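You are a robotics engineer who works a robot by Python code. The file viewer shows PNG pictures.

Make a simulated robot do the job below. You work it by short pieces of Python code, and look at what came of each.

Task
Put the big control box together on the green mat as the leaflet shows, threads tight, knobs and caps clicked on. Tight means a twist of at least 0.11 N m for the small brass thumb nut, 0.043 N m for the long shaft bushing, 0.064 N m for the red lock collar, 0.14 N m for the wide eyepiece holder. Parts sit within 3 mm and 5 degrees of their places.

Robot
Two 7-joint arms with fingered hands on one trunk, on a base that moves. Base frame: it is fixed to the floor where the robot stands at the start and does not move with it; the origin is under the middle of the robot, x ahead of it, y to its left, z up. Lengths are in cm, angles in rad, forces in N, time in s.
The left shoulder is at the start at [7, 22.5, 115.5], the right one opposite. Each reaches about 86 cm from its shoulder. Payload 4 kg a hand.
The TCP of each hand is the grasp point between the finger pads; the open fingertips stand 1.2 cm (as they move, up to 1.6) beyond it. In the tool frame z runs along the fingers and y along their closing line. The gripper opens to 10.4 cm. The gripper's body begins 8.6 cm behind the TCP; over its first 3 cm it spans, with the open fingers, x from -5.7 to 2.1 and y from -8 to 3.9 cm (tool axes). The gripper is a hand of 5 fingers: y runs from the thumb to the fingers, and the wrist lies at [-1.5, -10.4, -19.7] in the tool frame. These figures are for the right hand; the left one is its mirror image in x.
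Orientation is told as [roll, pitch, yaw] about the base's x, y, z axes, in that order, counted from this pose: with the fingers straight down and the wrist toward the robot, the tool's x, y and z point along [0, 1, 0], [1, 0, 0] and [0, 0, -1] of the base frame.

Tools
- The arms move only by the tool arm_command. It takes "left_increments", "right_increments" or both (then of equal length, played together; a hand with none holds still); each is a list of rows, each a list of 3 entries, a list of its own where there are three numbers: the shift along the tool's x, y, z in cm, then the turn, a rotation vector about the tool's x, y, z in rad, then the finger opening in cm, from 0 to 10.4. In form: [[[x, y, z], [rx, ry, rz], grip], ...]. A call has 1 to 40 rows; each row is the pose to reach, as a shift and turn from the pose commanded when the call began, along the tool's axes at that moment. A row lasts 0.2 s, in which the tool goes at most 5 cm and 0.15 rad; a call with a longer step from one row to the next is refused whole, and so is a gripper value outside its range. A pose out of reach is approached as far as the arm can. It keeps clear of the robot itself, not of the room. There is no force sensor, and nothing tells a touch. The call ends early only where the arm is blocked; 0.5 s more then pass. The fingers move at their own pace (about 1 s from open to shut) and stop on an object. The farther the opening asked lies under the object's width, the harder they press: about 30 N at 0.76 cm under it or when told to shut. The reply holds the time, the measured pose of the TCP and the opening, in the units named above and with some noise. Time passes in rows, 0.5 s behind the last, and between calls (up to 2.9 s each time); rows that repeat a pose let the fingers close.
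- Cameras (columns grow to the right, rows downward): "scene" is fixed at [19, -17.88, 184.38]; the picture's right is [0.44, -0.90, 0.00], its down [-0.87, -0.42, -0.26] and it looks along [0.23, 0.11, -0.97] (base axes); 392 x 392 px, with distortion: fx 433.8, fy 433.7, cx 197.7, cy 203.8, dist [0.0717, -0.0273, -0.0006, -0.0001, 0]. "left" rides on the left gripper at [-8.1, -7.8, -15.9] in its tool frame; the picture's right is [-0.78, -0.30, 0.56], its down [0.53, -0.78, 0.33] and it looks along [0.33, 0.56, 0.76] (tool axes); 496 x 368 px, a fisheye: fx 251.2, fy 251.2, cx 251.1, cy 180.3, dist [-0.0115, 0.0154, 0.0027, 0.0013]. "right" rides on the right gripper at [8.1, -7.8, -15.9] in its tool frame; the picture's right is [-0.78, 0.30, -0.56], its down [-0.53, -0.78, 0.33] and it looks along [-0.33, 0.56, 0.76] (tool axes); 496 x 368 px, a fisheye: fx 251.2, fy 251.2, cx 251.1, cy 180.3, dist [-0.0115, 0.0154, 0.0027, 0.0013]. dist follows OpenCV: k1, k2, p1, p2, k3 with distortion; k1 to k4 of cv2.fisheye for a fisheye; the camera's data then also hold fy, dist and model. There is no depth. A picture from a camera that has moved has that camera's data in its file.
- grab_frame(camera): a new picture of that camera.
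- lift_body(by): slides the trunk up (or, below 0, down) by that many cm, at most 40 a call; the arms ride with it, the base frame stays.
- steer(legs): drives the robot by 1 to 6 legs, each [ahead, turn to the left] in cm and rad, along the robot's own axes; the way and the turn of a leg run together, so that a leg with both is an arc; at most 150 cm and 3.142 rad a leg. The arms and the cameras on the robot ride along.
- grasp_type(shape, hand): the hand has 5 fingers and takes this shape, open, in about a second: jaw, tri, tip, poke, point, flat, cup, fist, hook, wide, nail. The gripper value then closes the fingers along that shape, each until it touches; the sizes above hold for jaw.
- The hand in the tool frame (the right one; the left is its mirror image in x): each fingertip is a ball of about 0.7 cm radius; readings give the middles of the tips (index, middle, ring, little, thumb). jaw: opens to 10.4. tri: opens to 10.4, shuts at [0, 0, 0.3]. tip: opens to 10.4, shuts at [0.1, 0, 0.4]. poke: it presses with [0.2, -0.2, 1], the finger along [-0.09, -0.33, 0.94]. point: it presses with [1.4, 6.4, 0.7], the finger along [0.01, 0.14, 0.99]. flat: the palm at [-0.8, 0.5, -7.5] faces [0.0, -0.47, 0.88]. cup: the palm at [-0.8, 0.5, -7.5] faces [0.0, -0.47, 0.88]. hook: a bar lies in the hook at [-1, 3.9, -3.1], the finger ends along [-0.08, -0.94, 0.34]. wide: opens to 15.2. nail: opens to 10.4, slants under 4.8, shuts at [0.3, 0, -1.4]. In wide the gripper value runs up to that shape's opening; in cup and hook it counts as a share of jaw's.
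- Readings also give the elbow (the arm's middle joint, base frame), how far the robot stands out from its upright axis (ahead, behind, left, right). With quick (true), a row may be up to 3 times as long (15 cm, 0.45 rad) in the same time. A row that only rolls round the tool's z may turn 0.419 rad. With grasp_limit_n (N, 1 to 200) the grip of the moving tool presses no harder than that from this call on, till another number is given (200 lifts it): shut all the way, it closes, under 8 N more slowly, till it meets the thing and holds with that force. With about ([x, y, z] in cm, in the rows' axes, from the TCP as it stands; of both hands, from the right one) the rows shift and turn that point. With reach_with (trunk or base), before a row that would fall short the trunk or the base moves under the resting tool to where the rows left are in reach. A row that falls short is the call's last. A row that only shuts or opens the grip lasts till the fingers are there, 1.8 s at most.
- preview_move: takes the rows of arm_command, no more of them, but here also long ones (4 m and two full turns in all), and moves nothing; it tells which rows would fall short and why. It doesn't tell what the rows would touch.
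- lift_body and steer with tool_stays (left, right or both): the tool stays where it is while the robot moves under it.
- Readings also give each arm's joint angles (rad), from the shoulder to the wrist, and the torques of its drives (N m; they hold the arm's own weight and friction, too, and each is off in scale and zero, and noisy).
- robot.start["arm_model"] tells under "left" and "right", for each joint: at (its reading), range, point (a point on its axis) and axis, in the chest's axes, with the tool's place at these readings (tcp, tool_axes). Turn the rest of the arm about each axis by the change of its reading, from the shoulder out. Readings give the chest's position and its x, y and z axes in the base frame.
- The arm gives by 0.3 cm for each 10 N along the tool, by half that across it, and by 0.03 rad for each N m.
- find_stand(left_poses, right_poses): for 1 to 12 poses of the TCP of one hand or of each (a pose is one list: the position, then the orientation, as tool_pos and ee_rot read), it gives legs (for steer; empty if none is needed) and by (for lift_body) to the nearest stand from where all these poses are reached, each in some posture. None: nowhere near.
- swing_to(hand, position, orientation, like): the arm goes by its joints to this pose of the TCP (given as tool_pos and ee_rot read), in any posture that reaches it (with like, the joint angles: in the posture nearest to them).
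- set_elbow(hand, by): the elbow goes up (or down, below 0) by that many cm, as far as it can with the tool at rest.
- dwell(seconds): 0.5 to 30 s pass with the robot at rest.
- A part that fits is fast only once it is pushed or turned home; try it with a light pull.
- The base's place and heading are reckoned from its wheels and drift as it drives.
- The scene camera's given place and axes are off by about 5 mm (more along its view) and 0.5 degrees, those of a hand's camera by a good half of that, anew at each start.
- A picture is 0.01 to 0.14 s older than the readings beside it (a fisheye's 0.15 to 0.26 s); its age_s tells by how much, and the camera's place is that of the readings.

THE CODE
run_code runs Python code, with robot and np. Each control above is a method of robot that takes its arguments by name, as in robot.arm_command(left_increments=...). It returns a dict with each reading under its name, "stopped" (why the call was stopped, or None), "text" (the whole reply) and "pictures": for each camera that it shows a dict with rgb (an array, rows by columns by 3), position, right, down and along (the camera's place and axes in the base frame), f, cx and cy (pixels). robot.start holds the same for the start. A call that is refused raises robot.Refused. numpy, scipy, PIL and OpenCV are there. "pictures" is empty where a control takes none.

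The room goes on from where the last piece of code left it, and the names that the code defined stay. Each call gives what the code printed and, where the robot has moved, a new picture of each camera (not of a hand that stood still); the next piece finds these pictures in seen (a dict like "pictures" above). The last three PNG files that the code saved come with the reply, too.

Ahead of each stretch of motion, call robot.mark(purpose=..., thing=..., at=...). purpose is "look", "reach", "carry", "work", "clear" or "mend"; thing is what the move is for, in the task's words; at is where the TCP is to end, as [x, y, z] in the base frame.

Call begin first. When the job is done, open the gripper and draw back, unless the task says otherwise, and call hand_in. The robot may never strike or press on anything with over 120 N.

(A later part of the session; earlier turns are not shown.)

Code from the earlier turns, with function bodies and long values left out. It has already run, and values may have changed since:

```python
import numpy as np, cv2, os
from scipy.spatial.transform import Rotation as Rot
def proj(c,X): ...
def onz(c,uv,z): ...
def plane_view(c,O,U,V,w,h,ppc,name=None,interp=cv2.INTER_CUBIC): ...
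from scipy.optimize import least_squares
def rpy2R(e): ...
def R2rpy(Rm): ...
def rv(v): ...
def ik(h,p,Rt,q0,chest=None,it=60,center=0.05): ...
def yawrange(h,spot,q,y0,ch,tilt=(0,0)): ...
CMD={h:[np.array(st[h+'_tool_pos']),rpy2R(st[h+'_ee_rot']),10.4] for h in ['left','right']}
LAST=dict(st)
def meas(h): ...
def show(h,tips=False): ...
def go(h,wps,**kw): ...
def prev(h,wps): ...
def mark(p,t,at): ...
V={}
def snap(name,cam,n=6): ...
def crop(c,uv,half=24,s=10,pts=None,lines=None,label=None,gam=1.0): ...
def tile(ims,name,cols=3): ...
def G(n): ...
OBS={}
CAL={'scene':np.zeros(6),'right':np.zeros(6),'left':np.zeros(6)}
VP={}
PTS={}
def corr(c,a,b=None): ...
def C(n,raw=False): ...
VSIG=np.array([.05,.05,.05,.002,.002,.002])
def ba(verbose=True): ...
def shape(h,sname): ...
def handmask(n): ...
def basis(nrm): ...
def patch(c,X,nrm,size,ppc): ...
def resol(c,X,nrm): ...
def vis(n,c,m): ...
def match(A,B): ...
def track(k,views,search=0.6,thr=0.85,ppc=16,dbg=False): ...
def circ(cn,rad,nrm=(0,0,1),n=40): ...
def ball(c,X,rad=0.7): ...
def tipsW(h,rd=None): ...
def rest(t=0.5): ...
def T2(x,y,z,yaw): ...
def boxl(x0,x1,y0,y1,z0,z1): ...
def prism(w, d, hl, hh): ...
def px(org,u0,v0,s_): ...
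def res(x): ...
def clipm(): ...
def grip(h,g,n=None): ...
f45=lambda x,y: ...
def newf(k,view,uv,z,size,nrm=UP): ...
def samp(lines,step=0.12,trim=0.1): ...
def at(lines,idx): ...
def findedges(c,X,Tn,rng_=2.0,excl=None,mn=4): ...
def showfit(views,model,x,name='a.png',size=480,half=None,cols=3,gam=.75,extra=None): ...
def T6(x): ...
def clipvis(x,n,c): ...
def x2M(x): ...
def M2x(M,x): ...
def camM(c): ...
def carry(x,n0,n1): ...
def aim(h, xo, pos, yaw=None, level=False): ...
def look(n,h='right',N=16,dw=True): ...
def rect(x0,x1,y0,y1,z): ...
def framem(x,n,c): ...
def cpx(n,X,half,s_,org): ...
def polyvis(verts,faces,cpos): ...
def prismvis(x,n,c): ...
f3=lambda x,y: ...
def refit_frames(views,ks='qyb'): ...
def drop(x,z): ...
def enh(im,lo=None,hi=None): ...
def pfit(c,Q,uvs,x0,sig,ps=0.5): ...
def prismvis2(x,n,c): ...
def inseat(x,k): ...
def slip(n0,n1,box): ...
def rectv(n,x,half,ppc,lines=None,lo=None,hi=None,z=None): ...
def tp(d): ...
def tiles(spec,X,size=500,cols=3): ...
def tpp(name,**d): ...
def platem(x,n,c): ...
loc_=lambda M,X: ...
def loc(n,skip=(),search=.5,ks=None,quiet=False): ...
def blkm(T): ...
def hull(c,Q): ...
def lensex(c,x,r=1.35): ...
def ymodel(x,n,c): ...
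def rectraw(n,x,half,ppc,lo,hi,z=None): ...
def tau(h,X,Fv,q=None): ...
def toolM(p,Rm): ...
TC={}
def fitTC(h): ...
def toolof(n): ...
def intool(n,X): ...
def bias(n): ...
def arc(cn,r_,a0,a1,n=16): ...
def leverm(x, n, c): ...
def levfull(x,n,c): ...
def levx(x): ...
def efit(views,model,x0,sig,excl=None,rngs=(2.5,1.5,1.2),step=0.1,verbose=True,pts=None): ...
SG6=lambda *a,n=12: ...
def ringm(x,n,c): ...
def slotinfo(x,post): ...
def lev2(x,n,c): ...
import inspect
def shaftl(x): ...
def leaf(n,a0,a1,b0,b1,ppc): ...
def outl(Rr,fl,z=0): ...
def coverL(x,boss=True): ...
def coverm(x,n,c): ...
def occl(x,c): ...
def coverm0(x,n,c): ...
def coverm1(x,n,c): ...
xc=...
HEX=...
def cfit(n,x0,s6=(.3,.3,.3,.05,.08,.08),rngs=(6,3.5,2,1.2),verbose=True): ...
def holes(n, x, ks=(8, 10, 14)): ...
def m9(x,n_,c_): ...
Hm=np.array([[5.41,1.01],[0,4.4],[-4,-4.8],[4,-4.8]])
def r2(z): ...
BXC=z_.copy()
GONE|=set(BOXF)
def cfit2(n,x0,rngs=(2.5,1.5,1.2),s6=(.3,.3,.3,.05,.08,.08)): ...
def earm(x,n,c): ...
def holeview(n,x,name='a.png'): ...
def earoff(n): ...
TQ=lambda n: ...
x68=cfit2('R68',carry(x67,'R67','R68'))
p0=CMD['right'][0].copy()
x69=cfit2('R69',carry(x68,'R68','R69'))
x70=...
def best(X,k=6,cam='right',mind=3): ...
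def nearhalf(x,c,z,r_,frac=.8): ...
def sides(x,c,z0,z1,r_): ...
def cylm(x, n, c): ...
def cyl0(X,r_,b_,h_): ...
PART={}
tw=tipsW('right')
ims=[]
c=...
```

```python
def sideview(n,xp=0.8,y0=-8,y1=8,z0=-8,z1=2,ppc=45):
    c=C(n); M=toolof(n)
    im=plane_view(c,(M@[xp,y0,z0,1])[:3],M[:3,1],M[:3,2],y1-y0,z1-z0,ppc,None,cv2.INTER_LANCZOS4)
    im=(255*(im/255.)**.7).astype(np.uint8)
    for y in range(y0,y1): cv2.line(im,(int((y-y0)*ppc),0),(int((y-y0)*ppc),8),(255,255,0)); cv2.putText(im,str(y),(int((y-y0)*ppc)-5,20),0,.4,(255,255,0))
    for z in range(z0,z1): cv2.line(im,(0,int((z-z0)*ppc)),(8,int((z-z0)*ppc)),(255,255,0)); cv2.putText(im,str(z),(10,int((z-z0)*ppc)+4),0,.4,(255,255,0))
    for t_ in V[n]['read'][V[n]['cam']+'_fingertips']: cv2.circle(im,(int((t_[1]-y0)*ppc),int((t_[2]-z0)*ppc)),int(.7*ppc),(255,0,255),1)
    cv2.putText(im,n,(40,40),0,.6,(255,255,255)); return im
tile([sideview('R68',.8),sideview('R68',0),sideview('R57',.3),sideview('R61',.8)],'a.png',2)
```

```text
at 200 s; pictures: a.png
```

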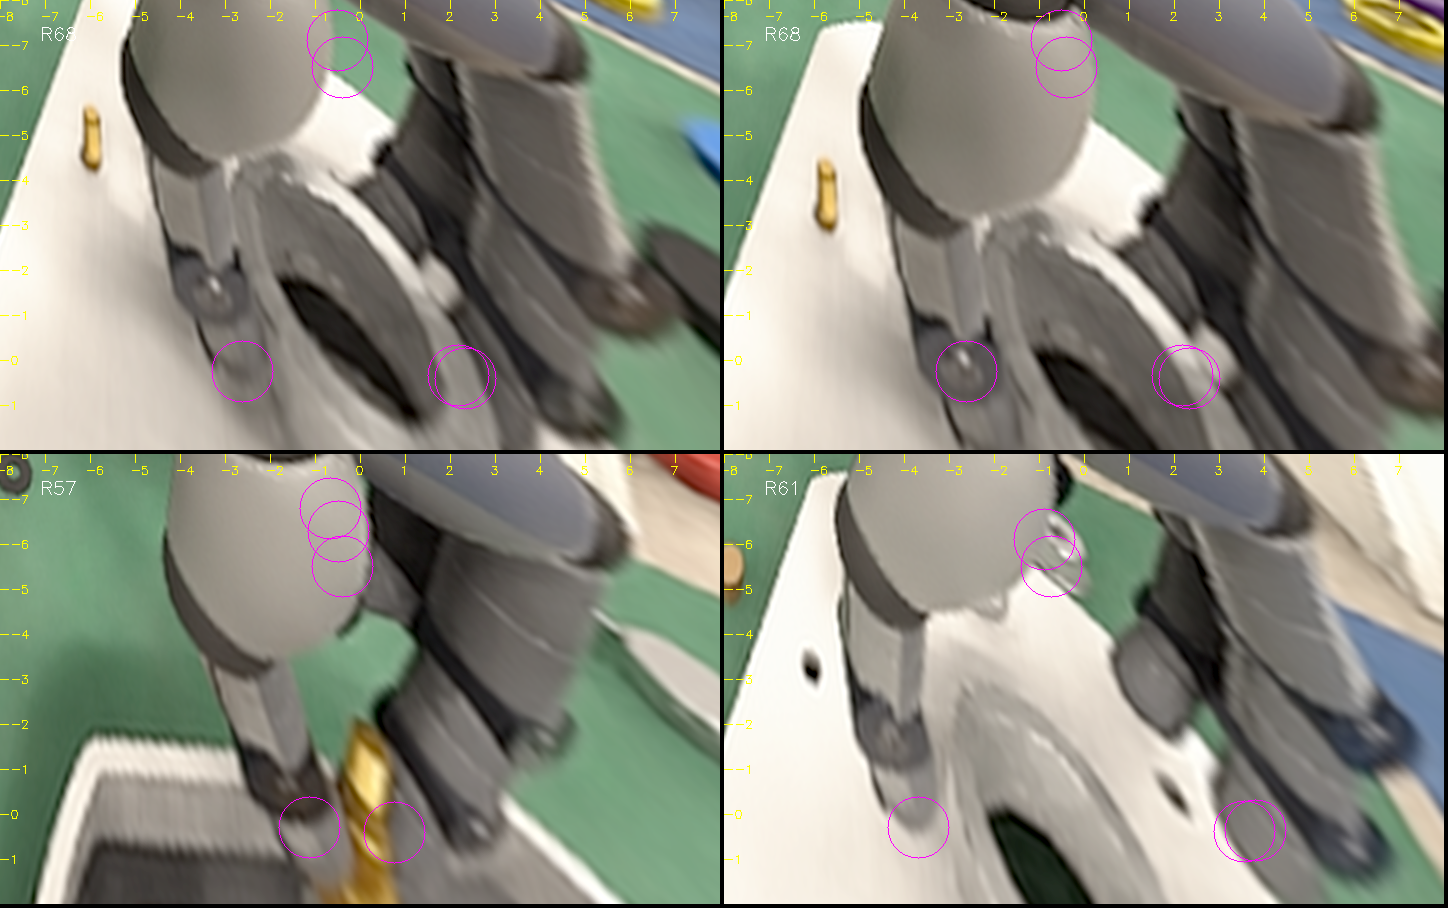

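```python
def boxp(X,Y,z): return np.array([BXC[0],BXC[1],0])+rv([0,0,BXC[2]])@[X,Y,0]+[0,0,z]
qR=np.array(LAST['right_joint angles'])
for nm,X in [('S1',boxp(-4,-4.8,93.5)),('S2',boxp(4,-4.8,93.5)),('B',boxp(5.4,1,93.5)),('W',boxp(0,4.4,93.5)),('boss',boxp(0,-1.6,96)),('n2',[57.46,-16.28,87.6]),('n1',[66.6,-22.9,87.6])]:
    q,_,_=ik('right',np.array(X),rpy2R([0,0,1.9]),qR,None)
    print(nm,np.round(X,2),yawrange('right',X,q,1.9,115.5),q)
q=qR.copy()
for y in np.arange(1.9,4.2,.3):
    q,e1,e2=ik('right',boxp(-4,-4.8,93.5),rpy2R([0,0,y]),q,None); print(round(y,1),q,round(e1,2))
prev('right',[(boxp(-4,-4.8,96),[0,0,2.6],None),(boxp(-4,-4.8,93.5),[0,0,3.3],None),(None,[0,0,1.7],None),(None,[0,0,0],None)])
prev('right',[(boxp(4,-4.8,96),[0,0,2.6],None),(boxp(4,-4.8,93.5),[0,0,3.6],None),(None,[0,0,1.7],None),(None,[0,0,0],None)])
```

```text
S1 [44.58  9.09 93.5 ] [-1.55, 4.3] [ 1.339  0.26  -1.347  1.578  1.732 -1.209 -0.666]
S2 [40.55  2.18 93.5 ] [-1.4, 4.45] [ 1.313  0.496 -1.34   1.864  1.742 -1.194 -0.614]
B [44.85 -1.95 93.5 ] [-1.7, 4.3] [ 1.304  0.56  -1.298  1.746  1.819 -1.265 -0.794]
W [50.51  1.   93.5 ] [-1.85, 4.0] [ 1.332  0.394 -1.29   1.457  1.831 -1.318 -0.913]
boss [45.33  4.03 96.  ] [-1.7, 4.3] [ 1.368  0.39  -1.305  1.647  1.806 -1.267 -0.708]
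n2 [ 57.46 -16.28  87.6 ] [-2.0, 3.55] [ 1.263  0.588 -1.267  1.14   1.923 -1.467 -1.419]
n1 [ 66.6 -22.9  87.6] [1.9, 1.9] [ 1.437  0.171 -1.235  0.045  1.831 -1.735 -2.014]
1.9 [ 1.339  0.26  -1.347  1.578  1.732 -1.209 -0.666] 0.0
2.2 [ 1.349  0.178 -1.338  1.424  1.866 -1.37  -1.011] 0.0
2.5 [ 1.408  0.089 -1.404  1.268  1.998 -1.512 -1.332] 0.0
2.8 [ 1.481 -0.011 -1.508  1.118  2.106 -1.648 -1.643] 0.0
3.1 [ 1.547 -0.117 -1.621  0.99   2.173 -1.776 -1.945] 0.0
3.4 [ 1.6   -0.216 -1.726  0.901  2.189 -1.885 -2.239] 0.0
3.7 [ 1.64  -0.292 -1.805  0.869  2.151 -1.96  -2.518] 0.0
4.0 [ 1.674 -0.336 -1.851  0.902  2.068 -1.997 -2.773] 0.0
preview right every row is in reach
preview right every row is in reach
at 200 s; pictures: scene
```

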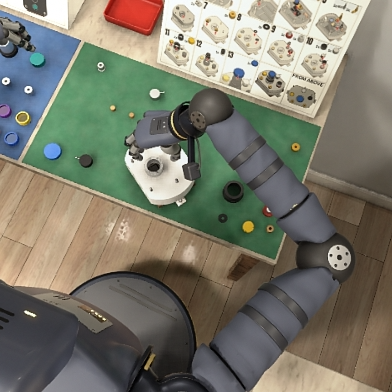

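```python
X=PART['n2'][:3]
mark('reach','brass thumb nut',X+[0,0,.03])
go('right',[([52,-7,98.5],[0,0,1.85],4.5),(X+[0,0,6],[0,0,1.8],3.4),(X+[0,0,2.4],None,3.2,2)])
look('R71'); GONE|={'n2'}; loc('R71'); show('right',True)
x71=efit({'R71':C('R71')},cylm,PART['n2'],[.2,.2,0,0,0,0,0,0,.3],{'R71':HEX},step=.06)
c=C('R71'); tw=tipsW('right')
print('bias',bias('R71'))
tile([crop(c,proj(c,X+[0,0,1]),45,10,lines=cylm(x71,'',c)+[(ball(c,t_),1) for t_ in tw[[0,1,4]]],gam=.8)],'a.png')
```

```text
right t 202.3 pos [ 57.4  -16.32  90.03] rpy [-0.002, 0.003, 1.801] gap 3.32 | err [-0.062 -0.035  0.098] [-2 -3  1] q [ 1.309  0.641 -1.285  1.225  1.944 -1.419 -1.286] chest [  0.06   0.05 115.36] 
R71 feats 4 view corr [ 0.007  0.02  -0.023] [-0.145  0.773 -0.464] rms 0.18
right t 202.8 pos [ 57.42 -16.31  90.06] rpy [-0.002, 0.005, 1.798] gap 3.32 | err [-0.042 -0.025  0.128] [-4 -3 -2] q [ 1.309  0.641 -1.285  1.225  1.944 -1.417 -1.285] chest [  0.07   0.05 115.36] 
   tips [[0.75, 2.32, 0.41], [-0.97, 2.35, 0.34], [-2.52, -0.7, -5.57], [-3.54, -0.78, -6.18], [0.06, -2.37, 0.29]]
fit [ 57.523 -16.313  87.532   0.      0.      0.      0.979   0.242   0.854] 
  sd [0.006 0.006 0.    0.    0.    0.    0.    0.    0.025] rms 0.45 n 179
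bias [-0.237  0.325 -0.043]
at 203 s; pictures: scene, right, a.png
```

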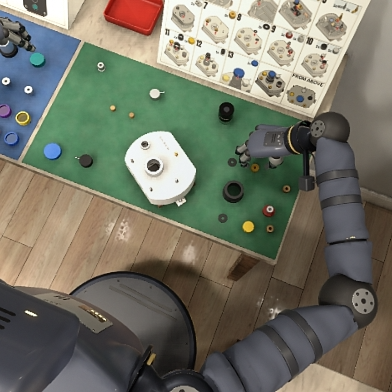

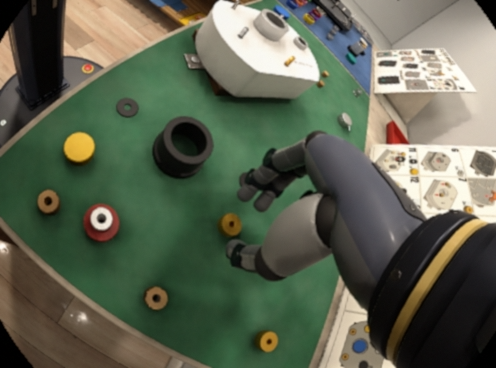

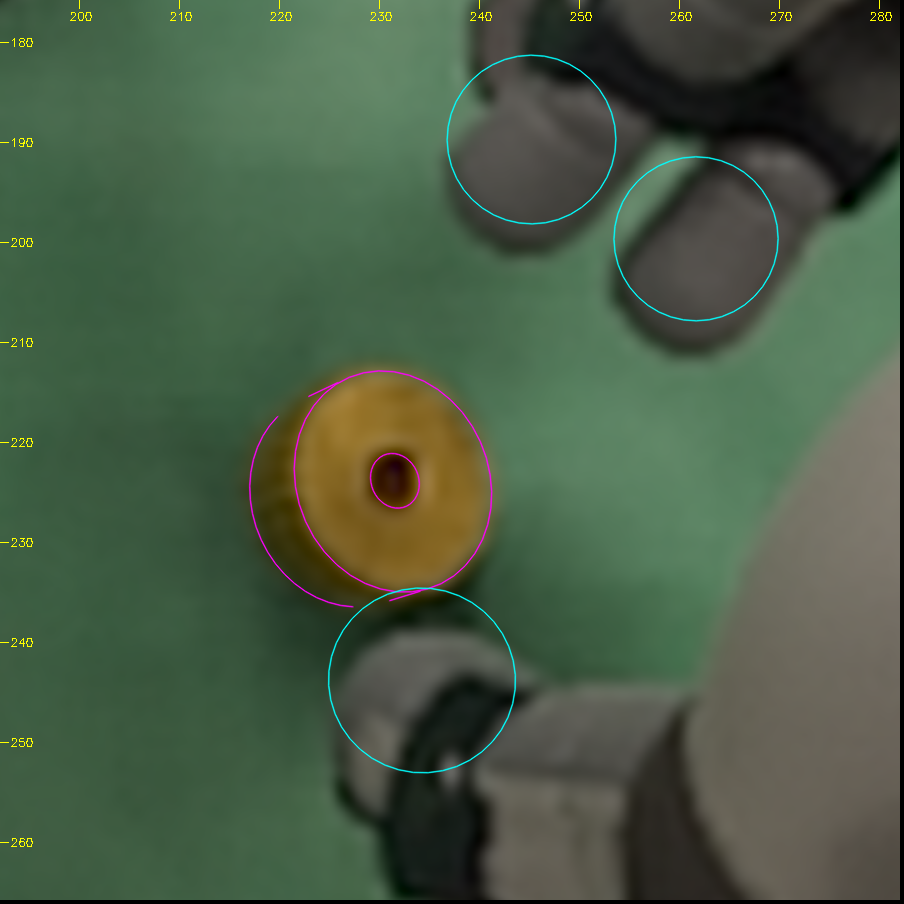

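```python
for n in list(V)[::1]:
    if V[n]['cam']=='right' and 'tool' in V[n] and (n in ('R3','R5','R8','R12','R14','R20','R24','R27','R35','R40','R44','R46','R48','R53','R56') or int(''.join(ch for ch in n if ch.isdigit()))>=59):
        M=toolof(n); p_,R_=V[n]['tool']['right']
        print(n,np.round(p_,1),round(R2rpy(R_)[2],2),'cam-read',np.round(M[:3,3]-p_,2),'cam-cmd',np.round(M[:3,3]-V[n]['cmd']['right'][0],2),np.round(Rot.from_matrix(M[:3,:3]@R_.T).as_rotvec()*1e3))
print(TC['right'])
```

```text
R3 [67.4 -9.7 87.4] 0.07 cam-read [ 0.14 -0.05  0.04] cam-cmd [ 0.14 -0.    0.04] [ 2. -0.  1.]
R5 [57.1 -5.  95. ] 0.75 cam-read [ 0.01 -0.16  0.01] cam-cmd [ 0.12 -0.12  0.05] [-2.  1. -0.]
R8 [48.2 -1.7 89.8] 1.01 cam-read [ 0.09 -0.16  0.12] cam-cmd [ 0.13 -0.14  0.15] [-1. -1. -3.]
R12 [ 61.7 -10.7  88. ] -0.85 cam-read [0.27 0.07 0.05] cam-cmd [ 0.19  0.02 -0.11] [ 0. -2.  2.]
R14 [49.3  8.6 92.6] -0.58 cam-read [ 0.05 -0.1  -0.07] cam-cmd [ 0.22  0.06 -0.08] [-1.  0.  0.]
R20 [49.3  8.5 90.6] -0.54 cam-read [-0.01  0.08 -0.01] cam-cmd [ 0.18  0.1  -0.08] [-1. -2. -0.]
R24 [ 63.6 -15.4  87.7] 0.33 cam-read [ 0.08 -0.07 -0.  ] cam-cmd [ 0.06 -0.01 -0.  ] [ 0.  1. -0.]
R27 [45.2  4.1 90.1] -0.54 cam-read [ 0.19  0.02 -0.07] cam-cmd [ 0.14  0.03 -0.03] [ 2. -2.  1.]
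R35 [64.3  2.8 87.8] 0.6 cam-read [-0.   -0.12 -0.04] cam-cmd [ 0.01 -0.01 -0.04] [-1.  0. -2.]
R40 [49.8  5.2 89.6] 2.6 cam-read [ 0.26 -0.06  0.03] cam-cmd [ 0.31 -0.12  0.14] [-1. -2. -2.]
R44 [ 55.9 -24.9  94.9] 0.84 cam-read [ 0.16 -0.2   0.03] cam-cmd [ 0.05 -0.1  -0.04] [ 1. -1.  0.]
R46 [ 56.  -24.9  89.5] 0.83 cam-read [ 0.12 -0.09  0.03] cam-cmd [ 0.1  -0.01 -0.05] [ 0. -1. -1.]
R48 [44.8 -2.  94.4] 0.16 cam-read [ 0.11 -0.08 -0.15] cam-cmd [ 0.08 -0.03 -0.1 ] [ 1. -1. -3.]
R53 [44.7 -2.  96.3] 0.3 cam-read [ 0.07 -0.13  0.03] cam-cmd [ 0.04 -0.07 -0.01] [ 1. -0.  0.]
R56 [50.4  1.2 94.4] 0.97 cam-read [ 0.05 -0.22 -0.  ] cam-cmd [-0.   -0.12 -0.05] [ 1. -1.  1.]
R59 [50.6  0.9 91.4] 1.02 cam-read [ 0.08 -0.11  0.03] cam-cmd [ 0.11 -0.1   0.12] [-1. -3. -1.]
R60 [50.6  1.  97.8] 1.02 cam-read [ 0.17 -0.26 -0.04] cam-cmd [ 0.14 -0.19 -0.02] [ 1. -1.  1.]
R61 [54.8 26.5 92.4] 1.05 cam-read [ 0.1  -0.11 -0.09] cam-cmd [ 0.09 -0.05 -0.05] [-2. -1.  0.]
R62 [54.7 26.6 89.4] 1.05 cam-read [ 0.06 -0.21  0.12] cam-cmd [-0.01 -0.08 -0.02] [-1. -1.  1.]
R63 [54.9 26.6 97.7] 1.05 cam-read [-0.02 -0.18 -0.12] cam-cmd [ 0.05 -0.01 -0.19] [-1. -2.  1.]
R63b [54.9 26.6 97.7] 1.05 cam-read [-0.02 -0.18 -0.12] cam-cmd [ 0.05 -0.01 -0.19] [-1. -2.  1.]
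R64 [45.4  4.1 96.4] 2.04 cam-read [ 0.31 -0.28 -0.12] cam-cmd [ 0.14 -0.13 -0.08] [ 0. -3. -2.]
R65 [45.4  4.2 95.4] 2.02 cam-read [ 0.31 -0.16  0.03] cam-cmd [ 0.22 -0.14 -0.05] [ 1. -2. -0.]
R66 [45.2  4.3 95.1] 2.02 cam-read [ 0.33 -0.36  0.08] cam-cmd [ 0.19 -0.21  0.04] [ 0. -1.  1.]
R67 [45.3  4.2 94.8] 2.02 cam-read [ 0.27 -0.15 -0.04] cam-cmd [ 0.17 -0.13 -0.07] [-0. -2. -3.]
R68 [45.5  4.3 93.6] 2.02 cam-read [ 0.16 -0.3  -0.  ] cam-cmd [ 0.19 -0.23  0.07] [ 2. -2.  1.]
R69 [45.4  4.3 93.5] 2.02 cam-read [ 0.18 -0.27  0.06] cam-cmd [ 0.17 -0.19  0.58] [0. 1. 0.]
R70 [46.   3.2 99.5] 1.9 cam-read [ 0.07 -0.2  -0.02] cam-cmd [ 0.16 -0.22 -0.01] [ 1. -1. -0.]
R71 [ 57.4 -16.3  90.1] 1.8 cam-read [ 0.28 -0.3  -0.09] cam-cmd [ 0.24 -0.32  0.04] [3. 1. 2.]
[[ -0.78   -0.531  -0.332   7.89 ]
 [  0.293  -0.778   0.555  -8.123]
 [ -0.553   0.335   0.763 -16.086]
 [  0.      0.      0.      1.   ]]
at 203 s; pictures: none, as the robot has not moved
```

```python
Rc=CMD['right'][1]
pg=np.r_[x71[:2],87.56]-Rc@[-.05,.1,0]+bias('R71')*[1,1,1]
go('right',[(pg,None,3.0,.9)])
grip('right',0,10)
look('R72'); loc('R72')
mark('carry','brass thumb nut',boxp(-4,-4.8,93.5))
go('right',[(pg+[0,0,1],None,None,.6),(pg+[0,0,5],None,None,2)])
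look('R73'); loc('R73'); show('right',True)
print(slip('R72','R73',(232,208,256,236)))
c=C('R72'); c2=C('R73')
x72=efit({'R72':c},cylm,x71,[.2,.2,.05,0,.03,.03,0,0,0],{'R72':[]},step=.06)
x73=carry(x72,'R72','R73')
tile([crop(c,(245,222),32,10,lines=cylm(x72,'',c),gam=.7),crop(c2,(245,222),32,10,lines=cylm(x73,'',c2),gam=.7)],'a.png')
```

```text
right t 203.7 pos [ 57.29 -16.12  87.46] rpy [-0.002, 0.005, 1.798] gap 3.11 | err [ 0.03  -0.023 -0.057] [-4 -3 -2] q [ 1.265  0.635 -1.288  1.223  1.923 -1.384 -1.306] chest [  0.09   0.05 115.36] 
right t 205.0 pos [ 57.29 -16.13  87.46] rpy [-0.002, 0.005, 1.798] gap 1.65 | err [ 0.03  -0.033 -0.057] [-4 -3 -2] q [ 1.265  0.635 -1.288  1.223  1.923 -1.384 -1.306] chest [  0.09   0.04 115.36] 
   tips [[0.82, 1.39, 0.22], [-0.99, 1.34, 0.31], [-2.46, -0.77, -5.73], [-3.59, -0.82, -6.3], [-0.02, -1.4, 0.17]]
R72 feats 3 view corr [-0.035  0.03  -0.048] [-0.736 -0.205 -0.377] rms 0.05
right t 206.8 pos [ 57.33 -16.06  92.47] rpy [-0.002, 0.005, 1.798] gap 1.57 | err [ 0.07   0.037 -0.047] [-4 -3 -2] q [ 1.344  0.648 -1.272  1.251  1.955 -1.447 -1.244] chest [  0.01   0.08 115.33] 
R73 feats 4 view corr [0.007 0.066 0.023] [-1.357  0.859 -1.1  ] rms 0.3
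right t 207.3 pos [ 57.35 -16.06  92.44] rpy [-0.002, 0.005, 1.798] gap 1.57 | err [ 0.09   0.037 -0.077] [-4 -3 -2] q [ 1.344  0.648 -1.272  1.251  1.955 -1.447 -1.244] chest [  0.01   0.08 115.33] 
   tips [[0.92, 1.27, 0.25], [-0.75, 1.42, 0.33], [-2.48, -0.36, -6.61], [-3.69, -0.6, -7.12], [0.01, -1.51, 0.14]]
(array([0.874, 0.01 ]), 0.657)
fit [ 57.474 -16.119  87.56    0.     -0.007   0.034   0.979   0.242   0.854] 
  sd [0.016 0.026 0.042 0.    0.014 0.013 0.    0.    0.   ] rms 0.53 n 175
at 207 s; pictures: scene, right, a.png
```

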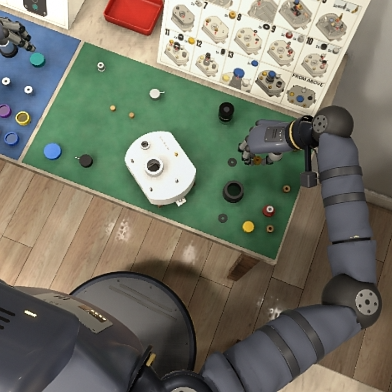

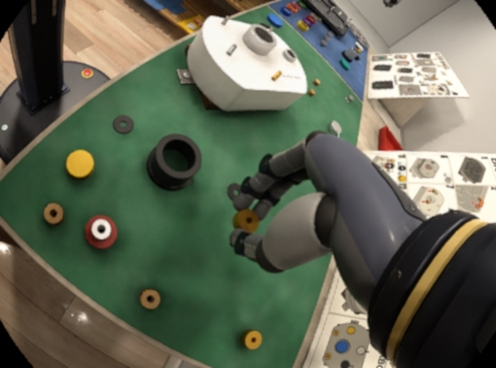

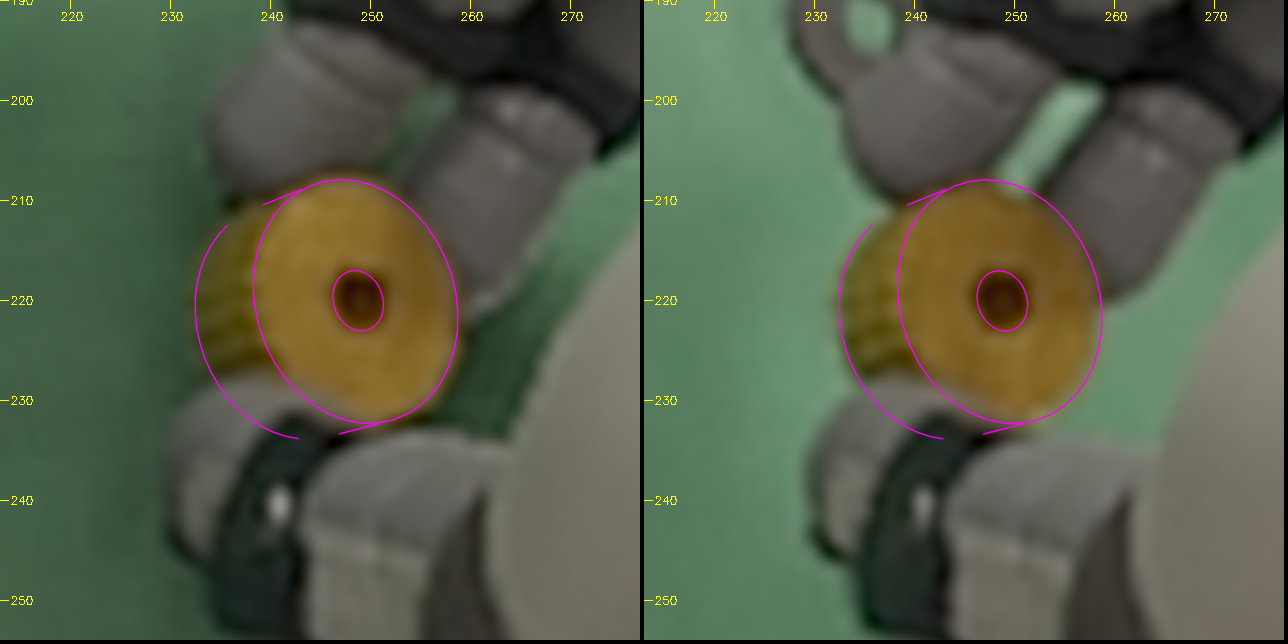

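```python
HAND=[[(228,185),(240,160),(262,140),(305,128),(340,130),(440,205),(496,200),(496,368),(375,368),(368,300),(335,255),(280,282),(222,275),(222,225),(232,205)]]
def capm(x,n,c):
    T=T6(x); L=coverL(x); return [T(l_) for l_ in L[:4]+[L[8],L[9],L[10]]]
def occl2(x,c):
    T=T6(x); return occl(x,c)
vv=['R70','R71','R72','R73']; VW={n:C(n) for n in vv}
xcv=np.r_[BXC[:2],92.1,BXC[2],0,0,xc[6:]]
def capm0(x,n,c):
    T=T6(x); L=coverL(x); return [T(l_) for l_ in L[:4]]
xcv=efit(VW,capm,xcv,np.r_[.1,.1,.2,.01,.01,.01,np.zeros(24)],{n:HAND+([[(215,250),(262,243),(300,290),(215,290)]] if n=='R70' else []) for n in vv},step=.15,verbose=False); print(xcv[:6])
ims=[]
for n in vv:
    c=C(n); L=capm(xcv,n,c)+[(circ(boxp(*h_,93.3),.22),1) for h_ in Hm]; uv=proj(c,np.vstack(L[:4])); cn=(uv.min(0)+uv.max(0))/2; hf=(uv.max(0)-uv.min(0)).max()/2+8
    ims.append(crop(c,cn,hf,330/hf,lines=L,label=n,gam=1.2))
tile(ims,'a.png',2)
```

```text
[46.737  3.183 92.132 -2.1   -0.003  0.001]
at 207 s; pictures: a.png
```

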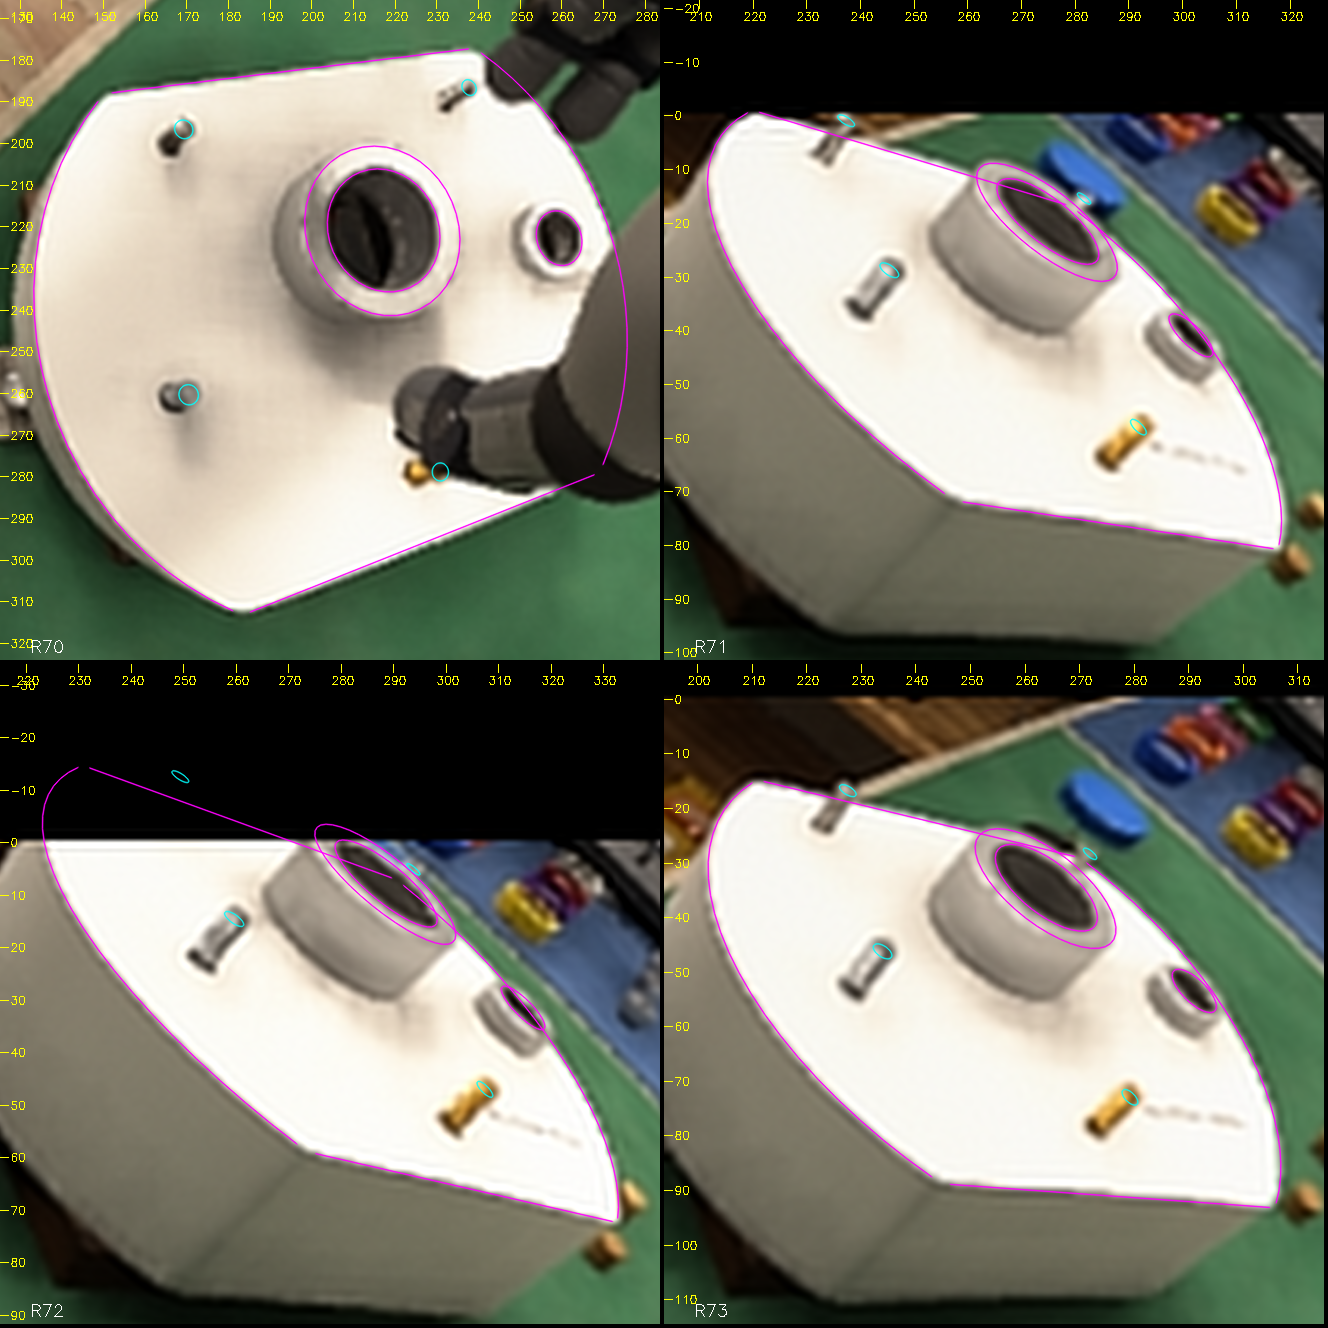

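```python
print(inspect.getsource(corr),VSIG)
BEX={}   # extra things standing on the cover: name -> (centre, radius, z0, z1)
def vloc(n,excl=None,rngs=(2.0,1.3),quiet=False,big=True,small=True):
    lite={k:V[n][k] for k in ['position','right','down','along','f','fy','cx','cy','dist','model']}; cal=CAL[V[n]['cam']]
    T=T6(xcv); L0=coverL(xcv); L=[T(l_) for l_ in L0[:4]+([L0[8]] if big else [])+([L0[10]] if small else [])]
    idx=samp(L,.12); X,Tn=at(L,idx); b=VP.get(n,np.zeros(6)).copy()
    kk=[k for k in OBS if n in OBS[k] and k in PTS and len(OBS[k])>2 and k not in GONE]
    for rg in rngs:
        VP[n]=b; c=C(n); ex=(HAND if V[n]['cam']=='right' else [[(502-u,v) for u,v in HAND[0]]])+(excl or [])
        ex=ex+[hull(c,np.vstack([circ(np.r_[q_[:2],z0],r_+.15),circ(np.r_[q_[:2],z1],r_+.15)])) for q_,r_,z0,z1 in BEX.values()]
        e,nn,ok,gm=findedges(c,X,Tn,rg,ex)
        # the outline is not looked for behind the bosses
        for poly in occl(xcv,c):
            ins=np.array([cv2.pointPolygonTest(np.array(poly,np.float32),(float(a_),float(b_)),False)>=0 for a_,b_ in proj(c,X)]); ok&=~(ins&(X[:,2]<xcv[2]+.2))
        def res(b_):
            cc=corr(lite,cal,b_); r_=((proj(cc,X)-e)*nn).sum(1)[ok]/.4; o=[np.sign(r_)*np.sqrt(np.log1p(r_*r_))*.35,b_/VSIG/1.5]
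            for k in kk: o.append(np.clip((proj(cc,PTS[k])-OBS[k][n][:2])/.3,-2,2))
            return np.concatenate(o)
        b=least_squares(res,b,x_scale=VSIG).x
    VP[n]=b
    if not quiet: print(n,'vloc',ok.sum(),len(kk),b[:3],b[3:]*1000,'rms',np.sqrt(np.mean((((proj(C(n,True),X)-e)*nn).sum(1)[ok])**2)).round(2))
xn=carry(np.r_[x72[:2],87.54,0,0,0,x72[6:]],'R72','R73')
ST1=boxp(-4,-4.8,93.28); ST2=boxp(4,-4.8,93.28)
xn[3]=R2rpy(CMD['right'][1])[2]
pt,Rt=aim('right',xn,ST1+[0,0,2.7],3.2); print(pt,R2rpy(Rt))
go('right',[([54,-7,97.5],[0,0,2.2],None,3),(pt+[1.5,-1.5,1.3],[0,0,3.1],None,3),(pt,Rt,None,1.2)])
look('R74'); vloc('R74')
x74=carry(xn,'R73','R74'); print(x74[:6],x74[:3]-ST1); print(slip('R73','R74',(238,210,256,230)))
c=C('R74'); tile([crop(c,(238,225),36,12,lines=cylm(x74,'',c)+[(circ(ST1,.2),1),(circ(ST1-[0,0,1.15],.26),1)],gam=.8)],'a.png')
```

```text
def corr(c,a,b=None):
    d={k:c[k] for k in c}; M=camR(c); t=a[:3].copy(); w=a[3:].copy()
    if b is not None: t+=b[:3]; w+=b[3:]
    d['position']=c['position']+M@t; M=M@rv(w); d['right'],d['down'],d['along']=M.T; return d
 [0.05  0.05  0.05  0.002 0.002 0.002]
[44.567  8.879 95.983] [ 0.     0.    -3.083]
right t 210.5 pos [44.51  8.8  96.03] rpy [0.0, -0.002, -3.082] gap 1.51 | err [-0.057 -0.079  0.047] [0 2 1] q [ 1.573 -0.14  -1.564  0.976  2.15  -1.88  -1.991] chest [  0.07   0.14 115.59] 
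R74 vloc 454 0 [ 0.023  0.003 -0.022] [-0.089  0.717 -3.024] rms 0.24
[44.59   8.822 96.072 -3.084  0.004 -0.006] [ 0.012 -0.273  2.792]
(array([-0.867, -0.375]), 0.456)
at 211 s; pictures: scene, right, a.png
```

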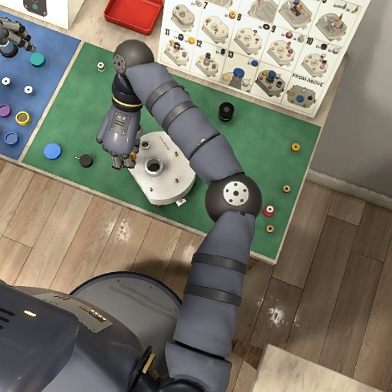

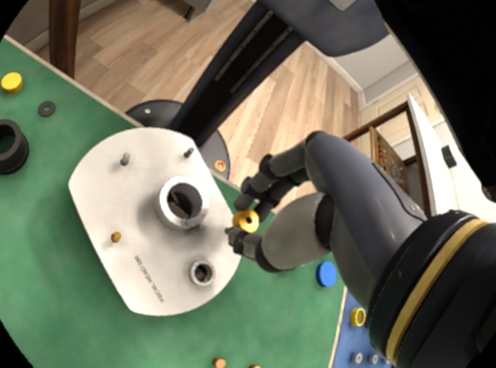

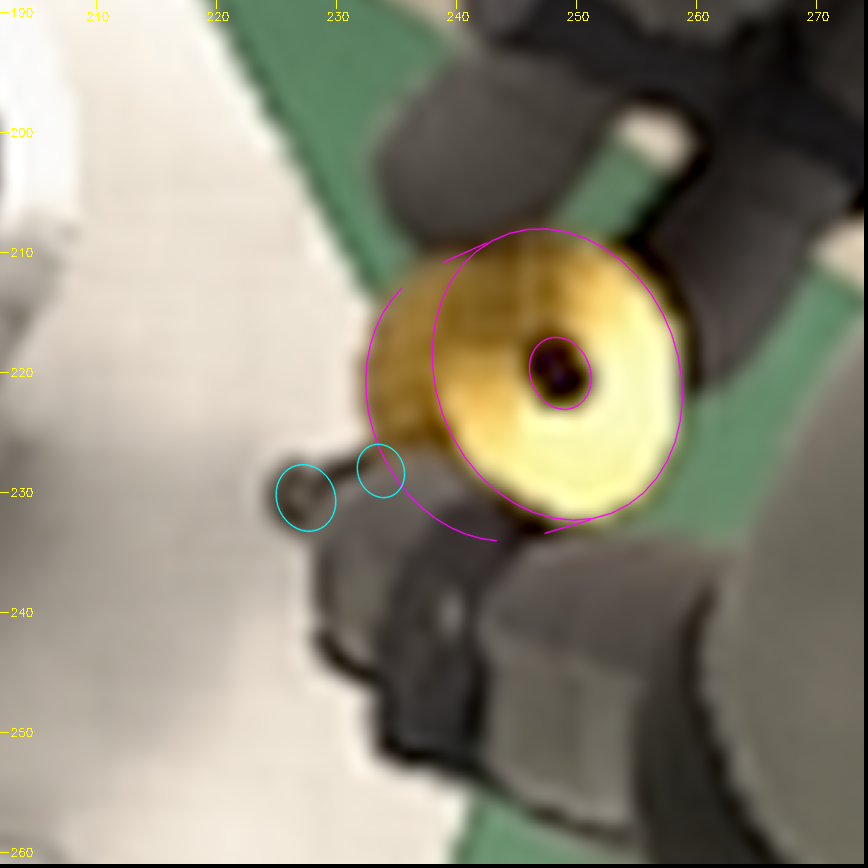

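```python
print(onz(c,np.array([226.7,229.9]),92.13),T6(xcv)([-4,-4.8,0]),ST1)
S1t=np.r_[.5*(ST1[:2]+T6(xcv)([-4,-4.8,0])[:2]),93.28]
pt,Rt=aim('right',x74,S1t+[0,0,1.55],None)
go('right',[(pt+[0,0,.6],None,None,.5),(pt,None,None,.3)])
look('R75'); vloc('R75')
x75=carry(xn,'R73','R75'); print(x75[:6],x75[:3]-S1t); print(TQ('R75'))
c=C('R75'); tile([crop(c,(238,225),36,12,lines=cylm(x75,'',c)+[(circ(ST1,.2),1),(circ(S1t-[0,0,1.15],.26),1)],gam=.8)],'a.png')
```

```text
[44.571  9.004 92.13 ] [44.61   9.058 92.153] [44.578  9.094 93.28 ]
right t 212.1 pos [44.52  9.13 94.93] rpy [0.0, -0.004, -3.084] gap 1.55 | err [-0.051 -0.003  0.189] [ 0  4 -1] q [ 1.55  -0.15  -1.571  0.956  2.131 -1.869 -2.005] chest [  0.09   0.12 115.59] 
R75 vloc 445 0 [-0.055  0.04   0.043] [-1.18  -0.126 -2.532] rms 0.26
[44.663  9.115 94.835 -3.083  0.005 -0.005] [0.068 0.039 1.555]
[18.54  0.17  6.29  0.95  0.6  -0.18 -0.04]
at 213 s; pictures: scene, right, a.png
```

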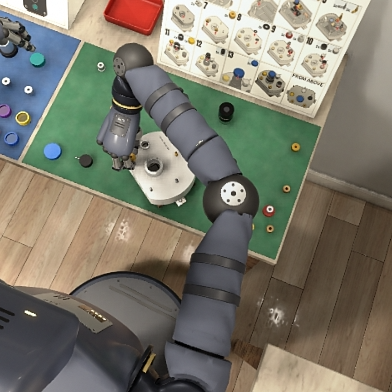

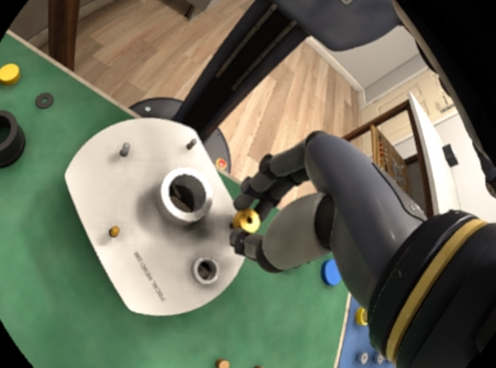

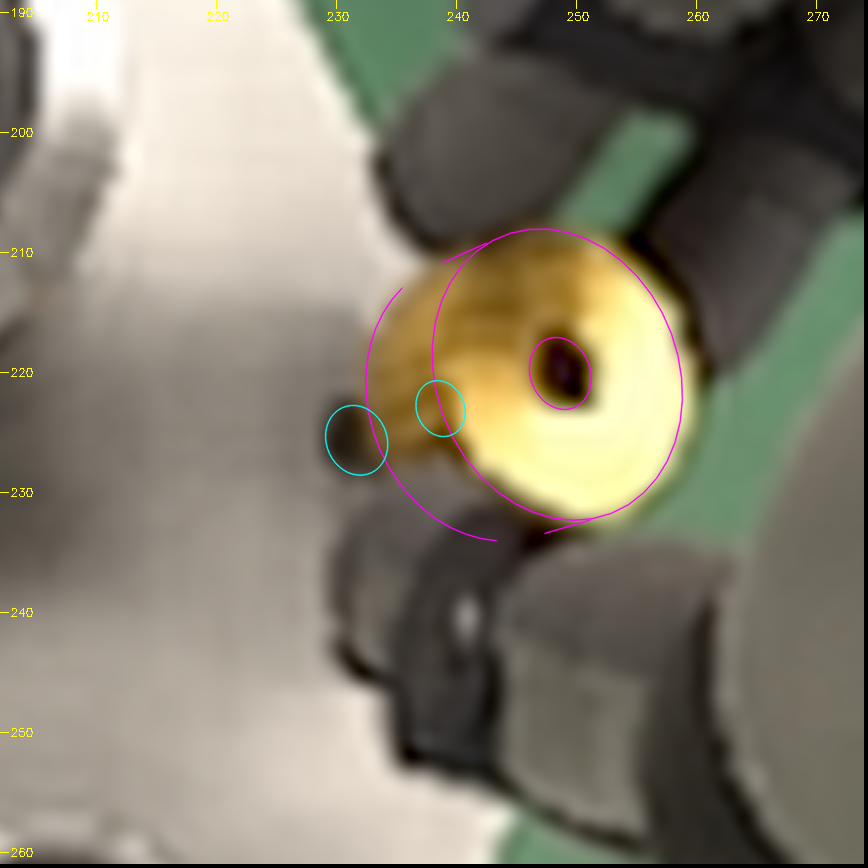

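```python
def tq(h='right',N=12):
    out=[]
    for i in range(N):
        o=robot.grab_frame(camera='scene'); 
        if h+'_joint torques' not in o: return np.array(LAST[h+'_joint torques'])
        out.append(o[h+'_joint torques'])
    return np.mean(out,0),np.std(out,0)
print(TQ('R74'),TQ('R75'),tq())
print(V['R74']['read']['right_fingertips'],V['R75']['read']['right_fingertips'])
FEX=[[(225,226),(238,226.5),(243,231.5),(247,234),(247,260),(225,260)]]
def nfit(n,x0,s6=(.15,.15,.03,0,.02,.02),ex=FEX,verbose=True): 
    x=efit({n:C(n)},cylm,x0,np.r_[s6,0,0,0],{n:ex},step=.05,verbose=False,rngs=(2,1.3,1.1))
    if verbose: print(n,x[:6],'moved',x[:3]-x0[:3])
    return x
for n in ('R73','R74','R75'): x_=nfit(n,carry(xn,'R73',n))
tile([crop(C(n),(245,222),24,9,gam=.8,label=n) for n in ('R73','R74','R75')],'a.png')
```

```text
[17.98 -0.4   6.21  0.34  0.59 -0.23  0.01] [18.54  0.17  6.29  0.95  0.6  -0.18 -0.04] [18.54  0.17  6.29  0.95  0.6  -0.18 -0.04]
[[0.92, 1.27, 0.25], [-0.92, 1.3, 0.28], [-2.48, -0.36, -6.61], [-3.69, -0.6, -7.12], [0.06, -1.35, 0.19]] [[0.92, 1.27, 0.25], [-0.92, 1.3, 0.28], [-2.48, -0.36, -6.61], [-3.69, -0.6, -7.12], [0.06, -1.46, 0.23]]
R73 [ 57.463 -16.094  92.494   1.8    -0.014   0.002] moved [-0.012 -0.023 -0.021]
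R74 [44.576  8.803 96.074 -3.084  0.026  0.01 ] moved [-0.014 -0.019  0.002]
R75 [44.617  9.152 94.84  -3.083  0.017  0.001] moved [-0.046  0.037  0.005]
at 213 s; pictures: a.png
```

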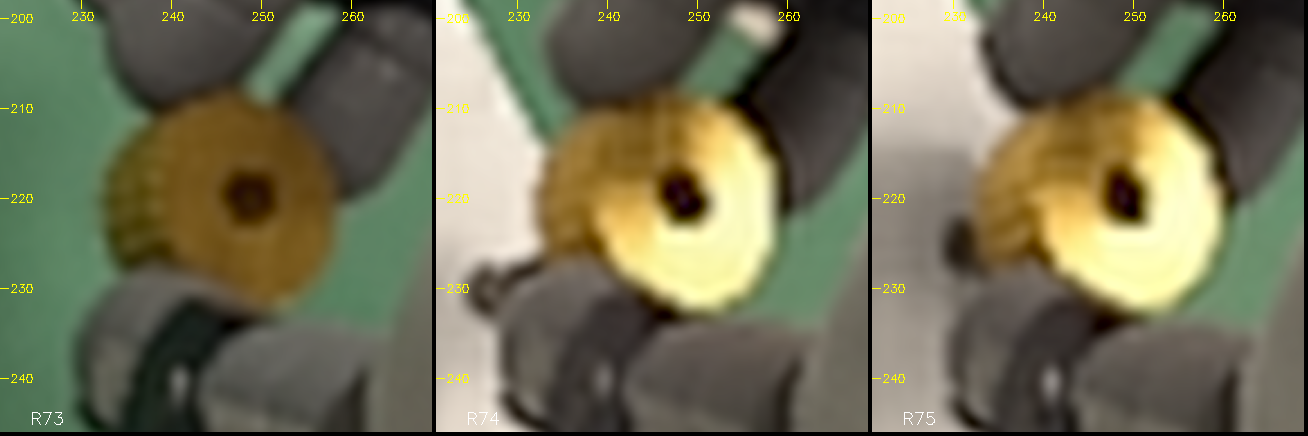

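```python
p0=CMD['right'][0].copy()
go('right',[(p0+[-.03,-.08,-.1],None,None,.15),(p0+[-.03,-.08,-.6],None,None,.12)])
look('R76'); vloc('R76')
x76=nfit('R76',carry(xn,'R73','R76')); print(x76[:3]-S1t); print(TQ('R76'), V['R76']['read']['right_fingertips'])
tile([crop(C(n),(245,222),24,12,gam=.8,label=n) for n in ('R75','R76')],'a.png')
```

```text
right t 214.3 pos [44.58  9.04 94.15] rpy [0.0, -0.004, -3.084] gap 1.4 | err [ 0.039 -0.013  0.009] [ 0  4 -1] q [ 1.538 -0.148 -1.573  0.962  2.122 -1.862 -2.007] chest [  0.07   0.11 115.59] 
R76 vloc 437 0 [ 0.035 -0.038  0.035] [ 0.755  1.767 -1.624] rms 0.26
R76 [44.634  9.112 94.206 -3.083  0.001 -0.01 ] moved [0.039 0.052 0.004]
[0.04  0.036 0.926]
[18.7  -0.53  5.95  0.29  0.48 -0.23 -0.03] [[0.88, 1.31, 0.31], [-0.83, 1.4, 0.39], [-2.48, -0.36, -6.61], [-3.69, -0.6, -7.12], [0.0, -1.53, 0.3]]
at 215 s; pictures: scene, right, a.png
```

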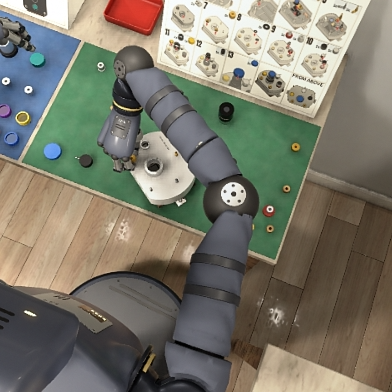

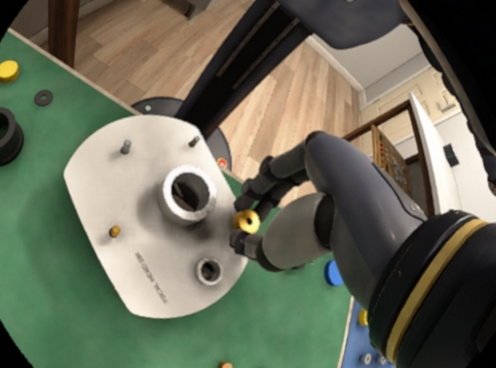

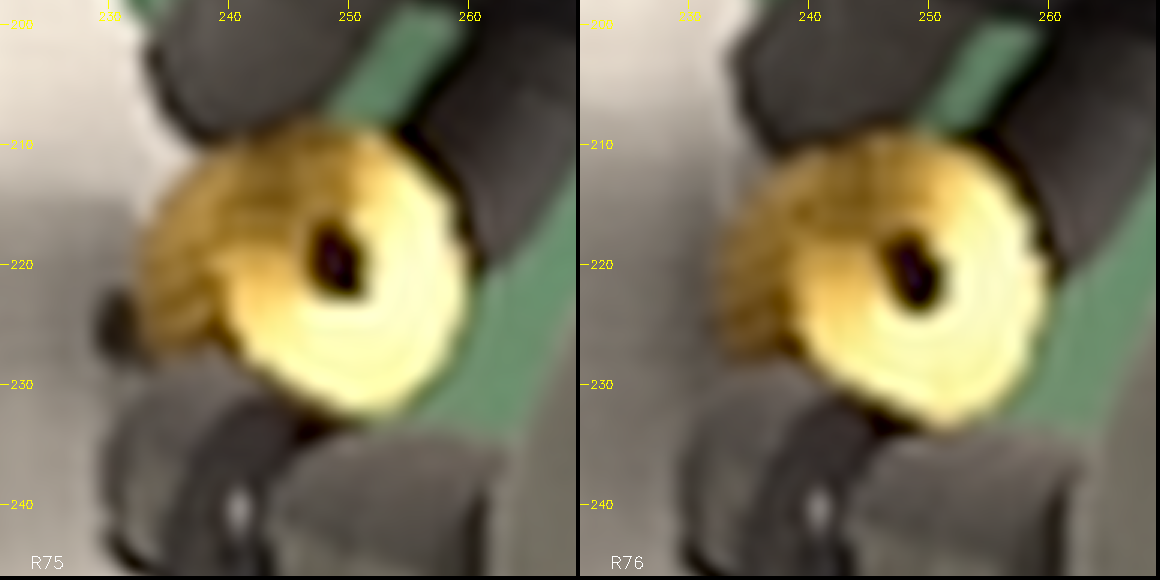

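```python
p0=CMD['right'][0].copy()
go('right',[(p0+[0,0,-.5],None,None,.12)])
look('R77'); vloc('R77')
x77=nfit('R77',carry(x76,'R76','R77')); print(x77[:3]-S1t); print(TQ('R77'), V['R77']['read']['right_fingertips'],bias('R76'),bias('R77'))
tile([crop(C(n),(245,222),24,12,gam=.8,label=n) for n in ('R76','R77')],'a.png')
```

```text
right t 216.1 pos [44.46  9.02 93.75] rpy [0.0, -0.002, -3.084] gap 1.34 | err [-0.081 -0.033  0.109] [ 0  2 -1] q [ 1.531 -0.148 -1.574  0.962  2.115 -1.859 -2.011] chest [  0.04   0.09 115.6 ] 
R77 vloc 436 0 [-0.035 -0.043  0.012] [ 0.543  0.185 -1.793] rms 0.26
R77 [44.51   9.126 93.789 -3.082 -0.006 -0.006] moved [-0.088  0.015 -0.004]
[-0.084  0.05   0.509]
[17.16  0.81  5.13  0.45  0.09 -0.2  -0.01] [[0.83, 1.3, 0.42], [-0.83, 1.26, 0.25], [-2.48, -0.36, -6.61], [-3.69, -0.6, -7.12], [-0.03, -1.45, 0.33]] [-0.297  0.083 -0.539] [-0.261  0.085 -0.125]
at 217 s; pictures: scene, right, a.png
```

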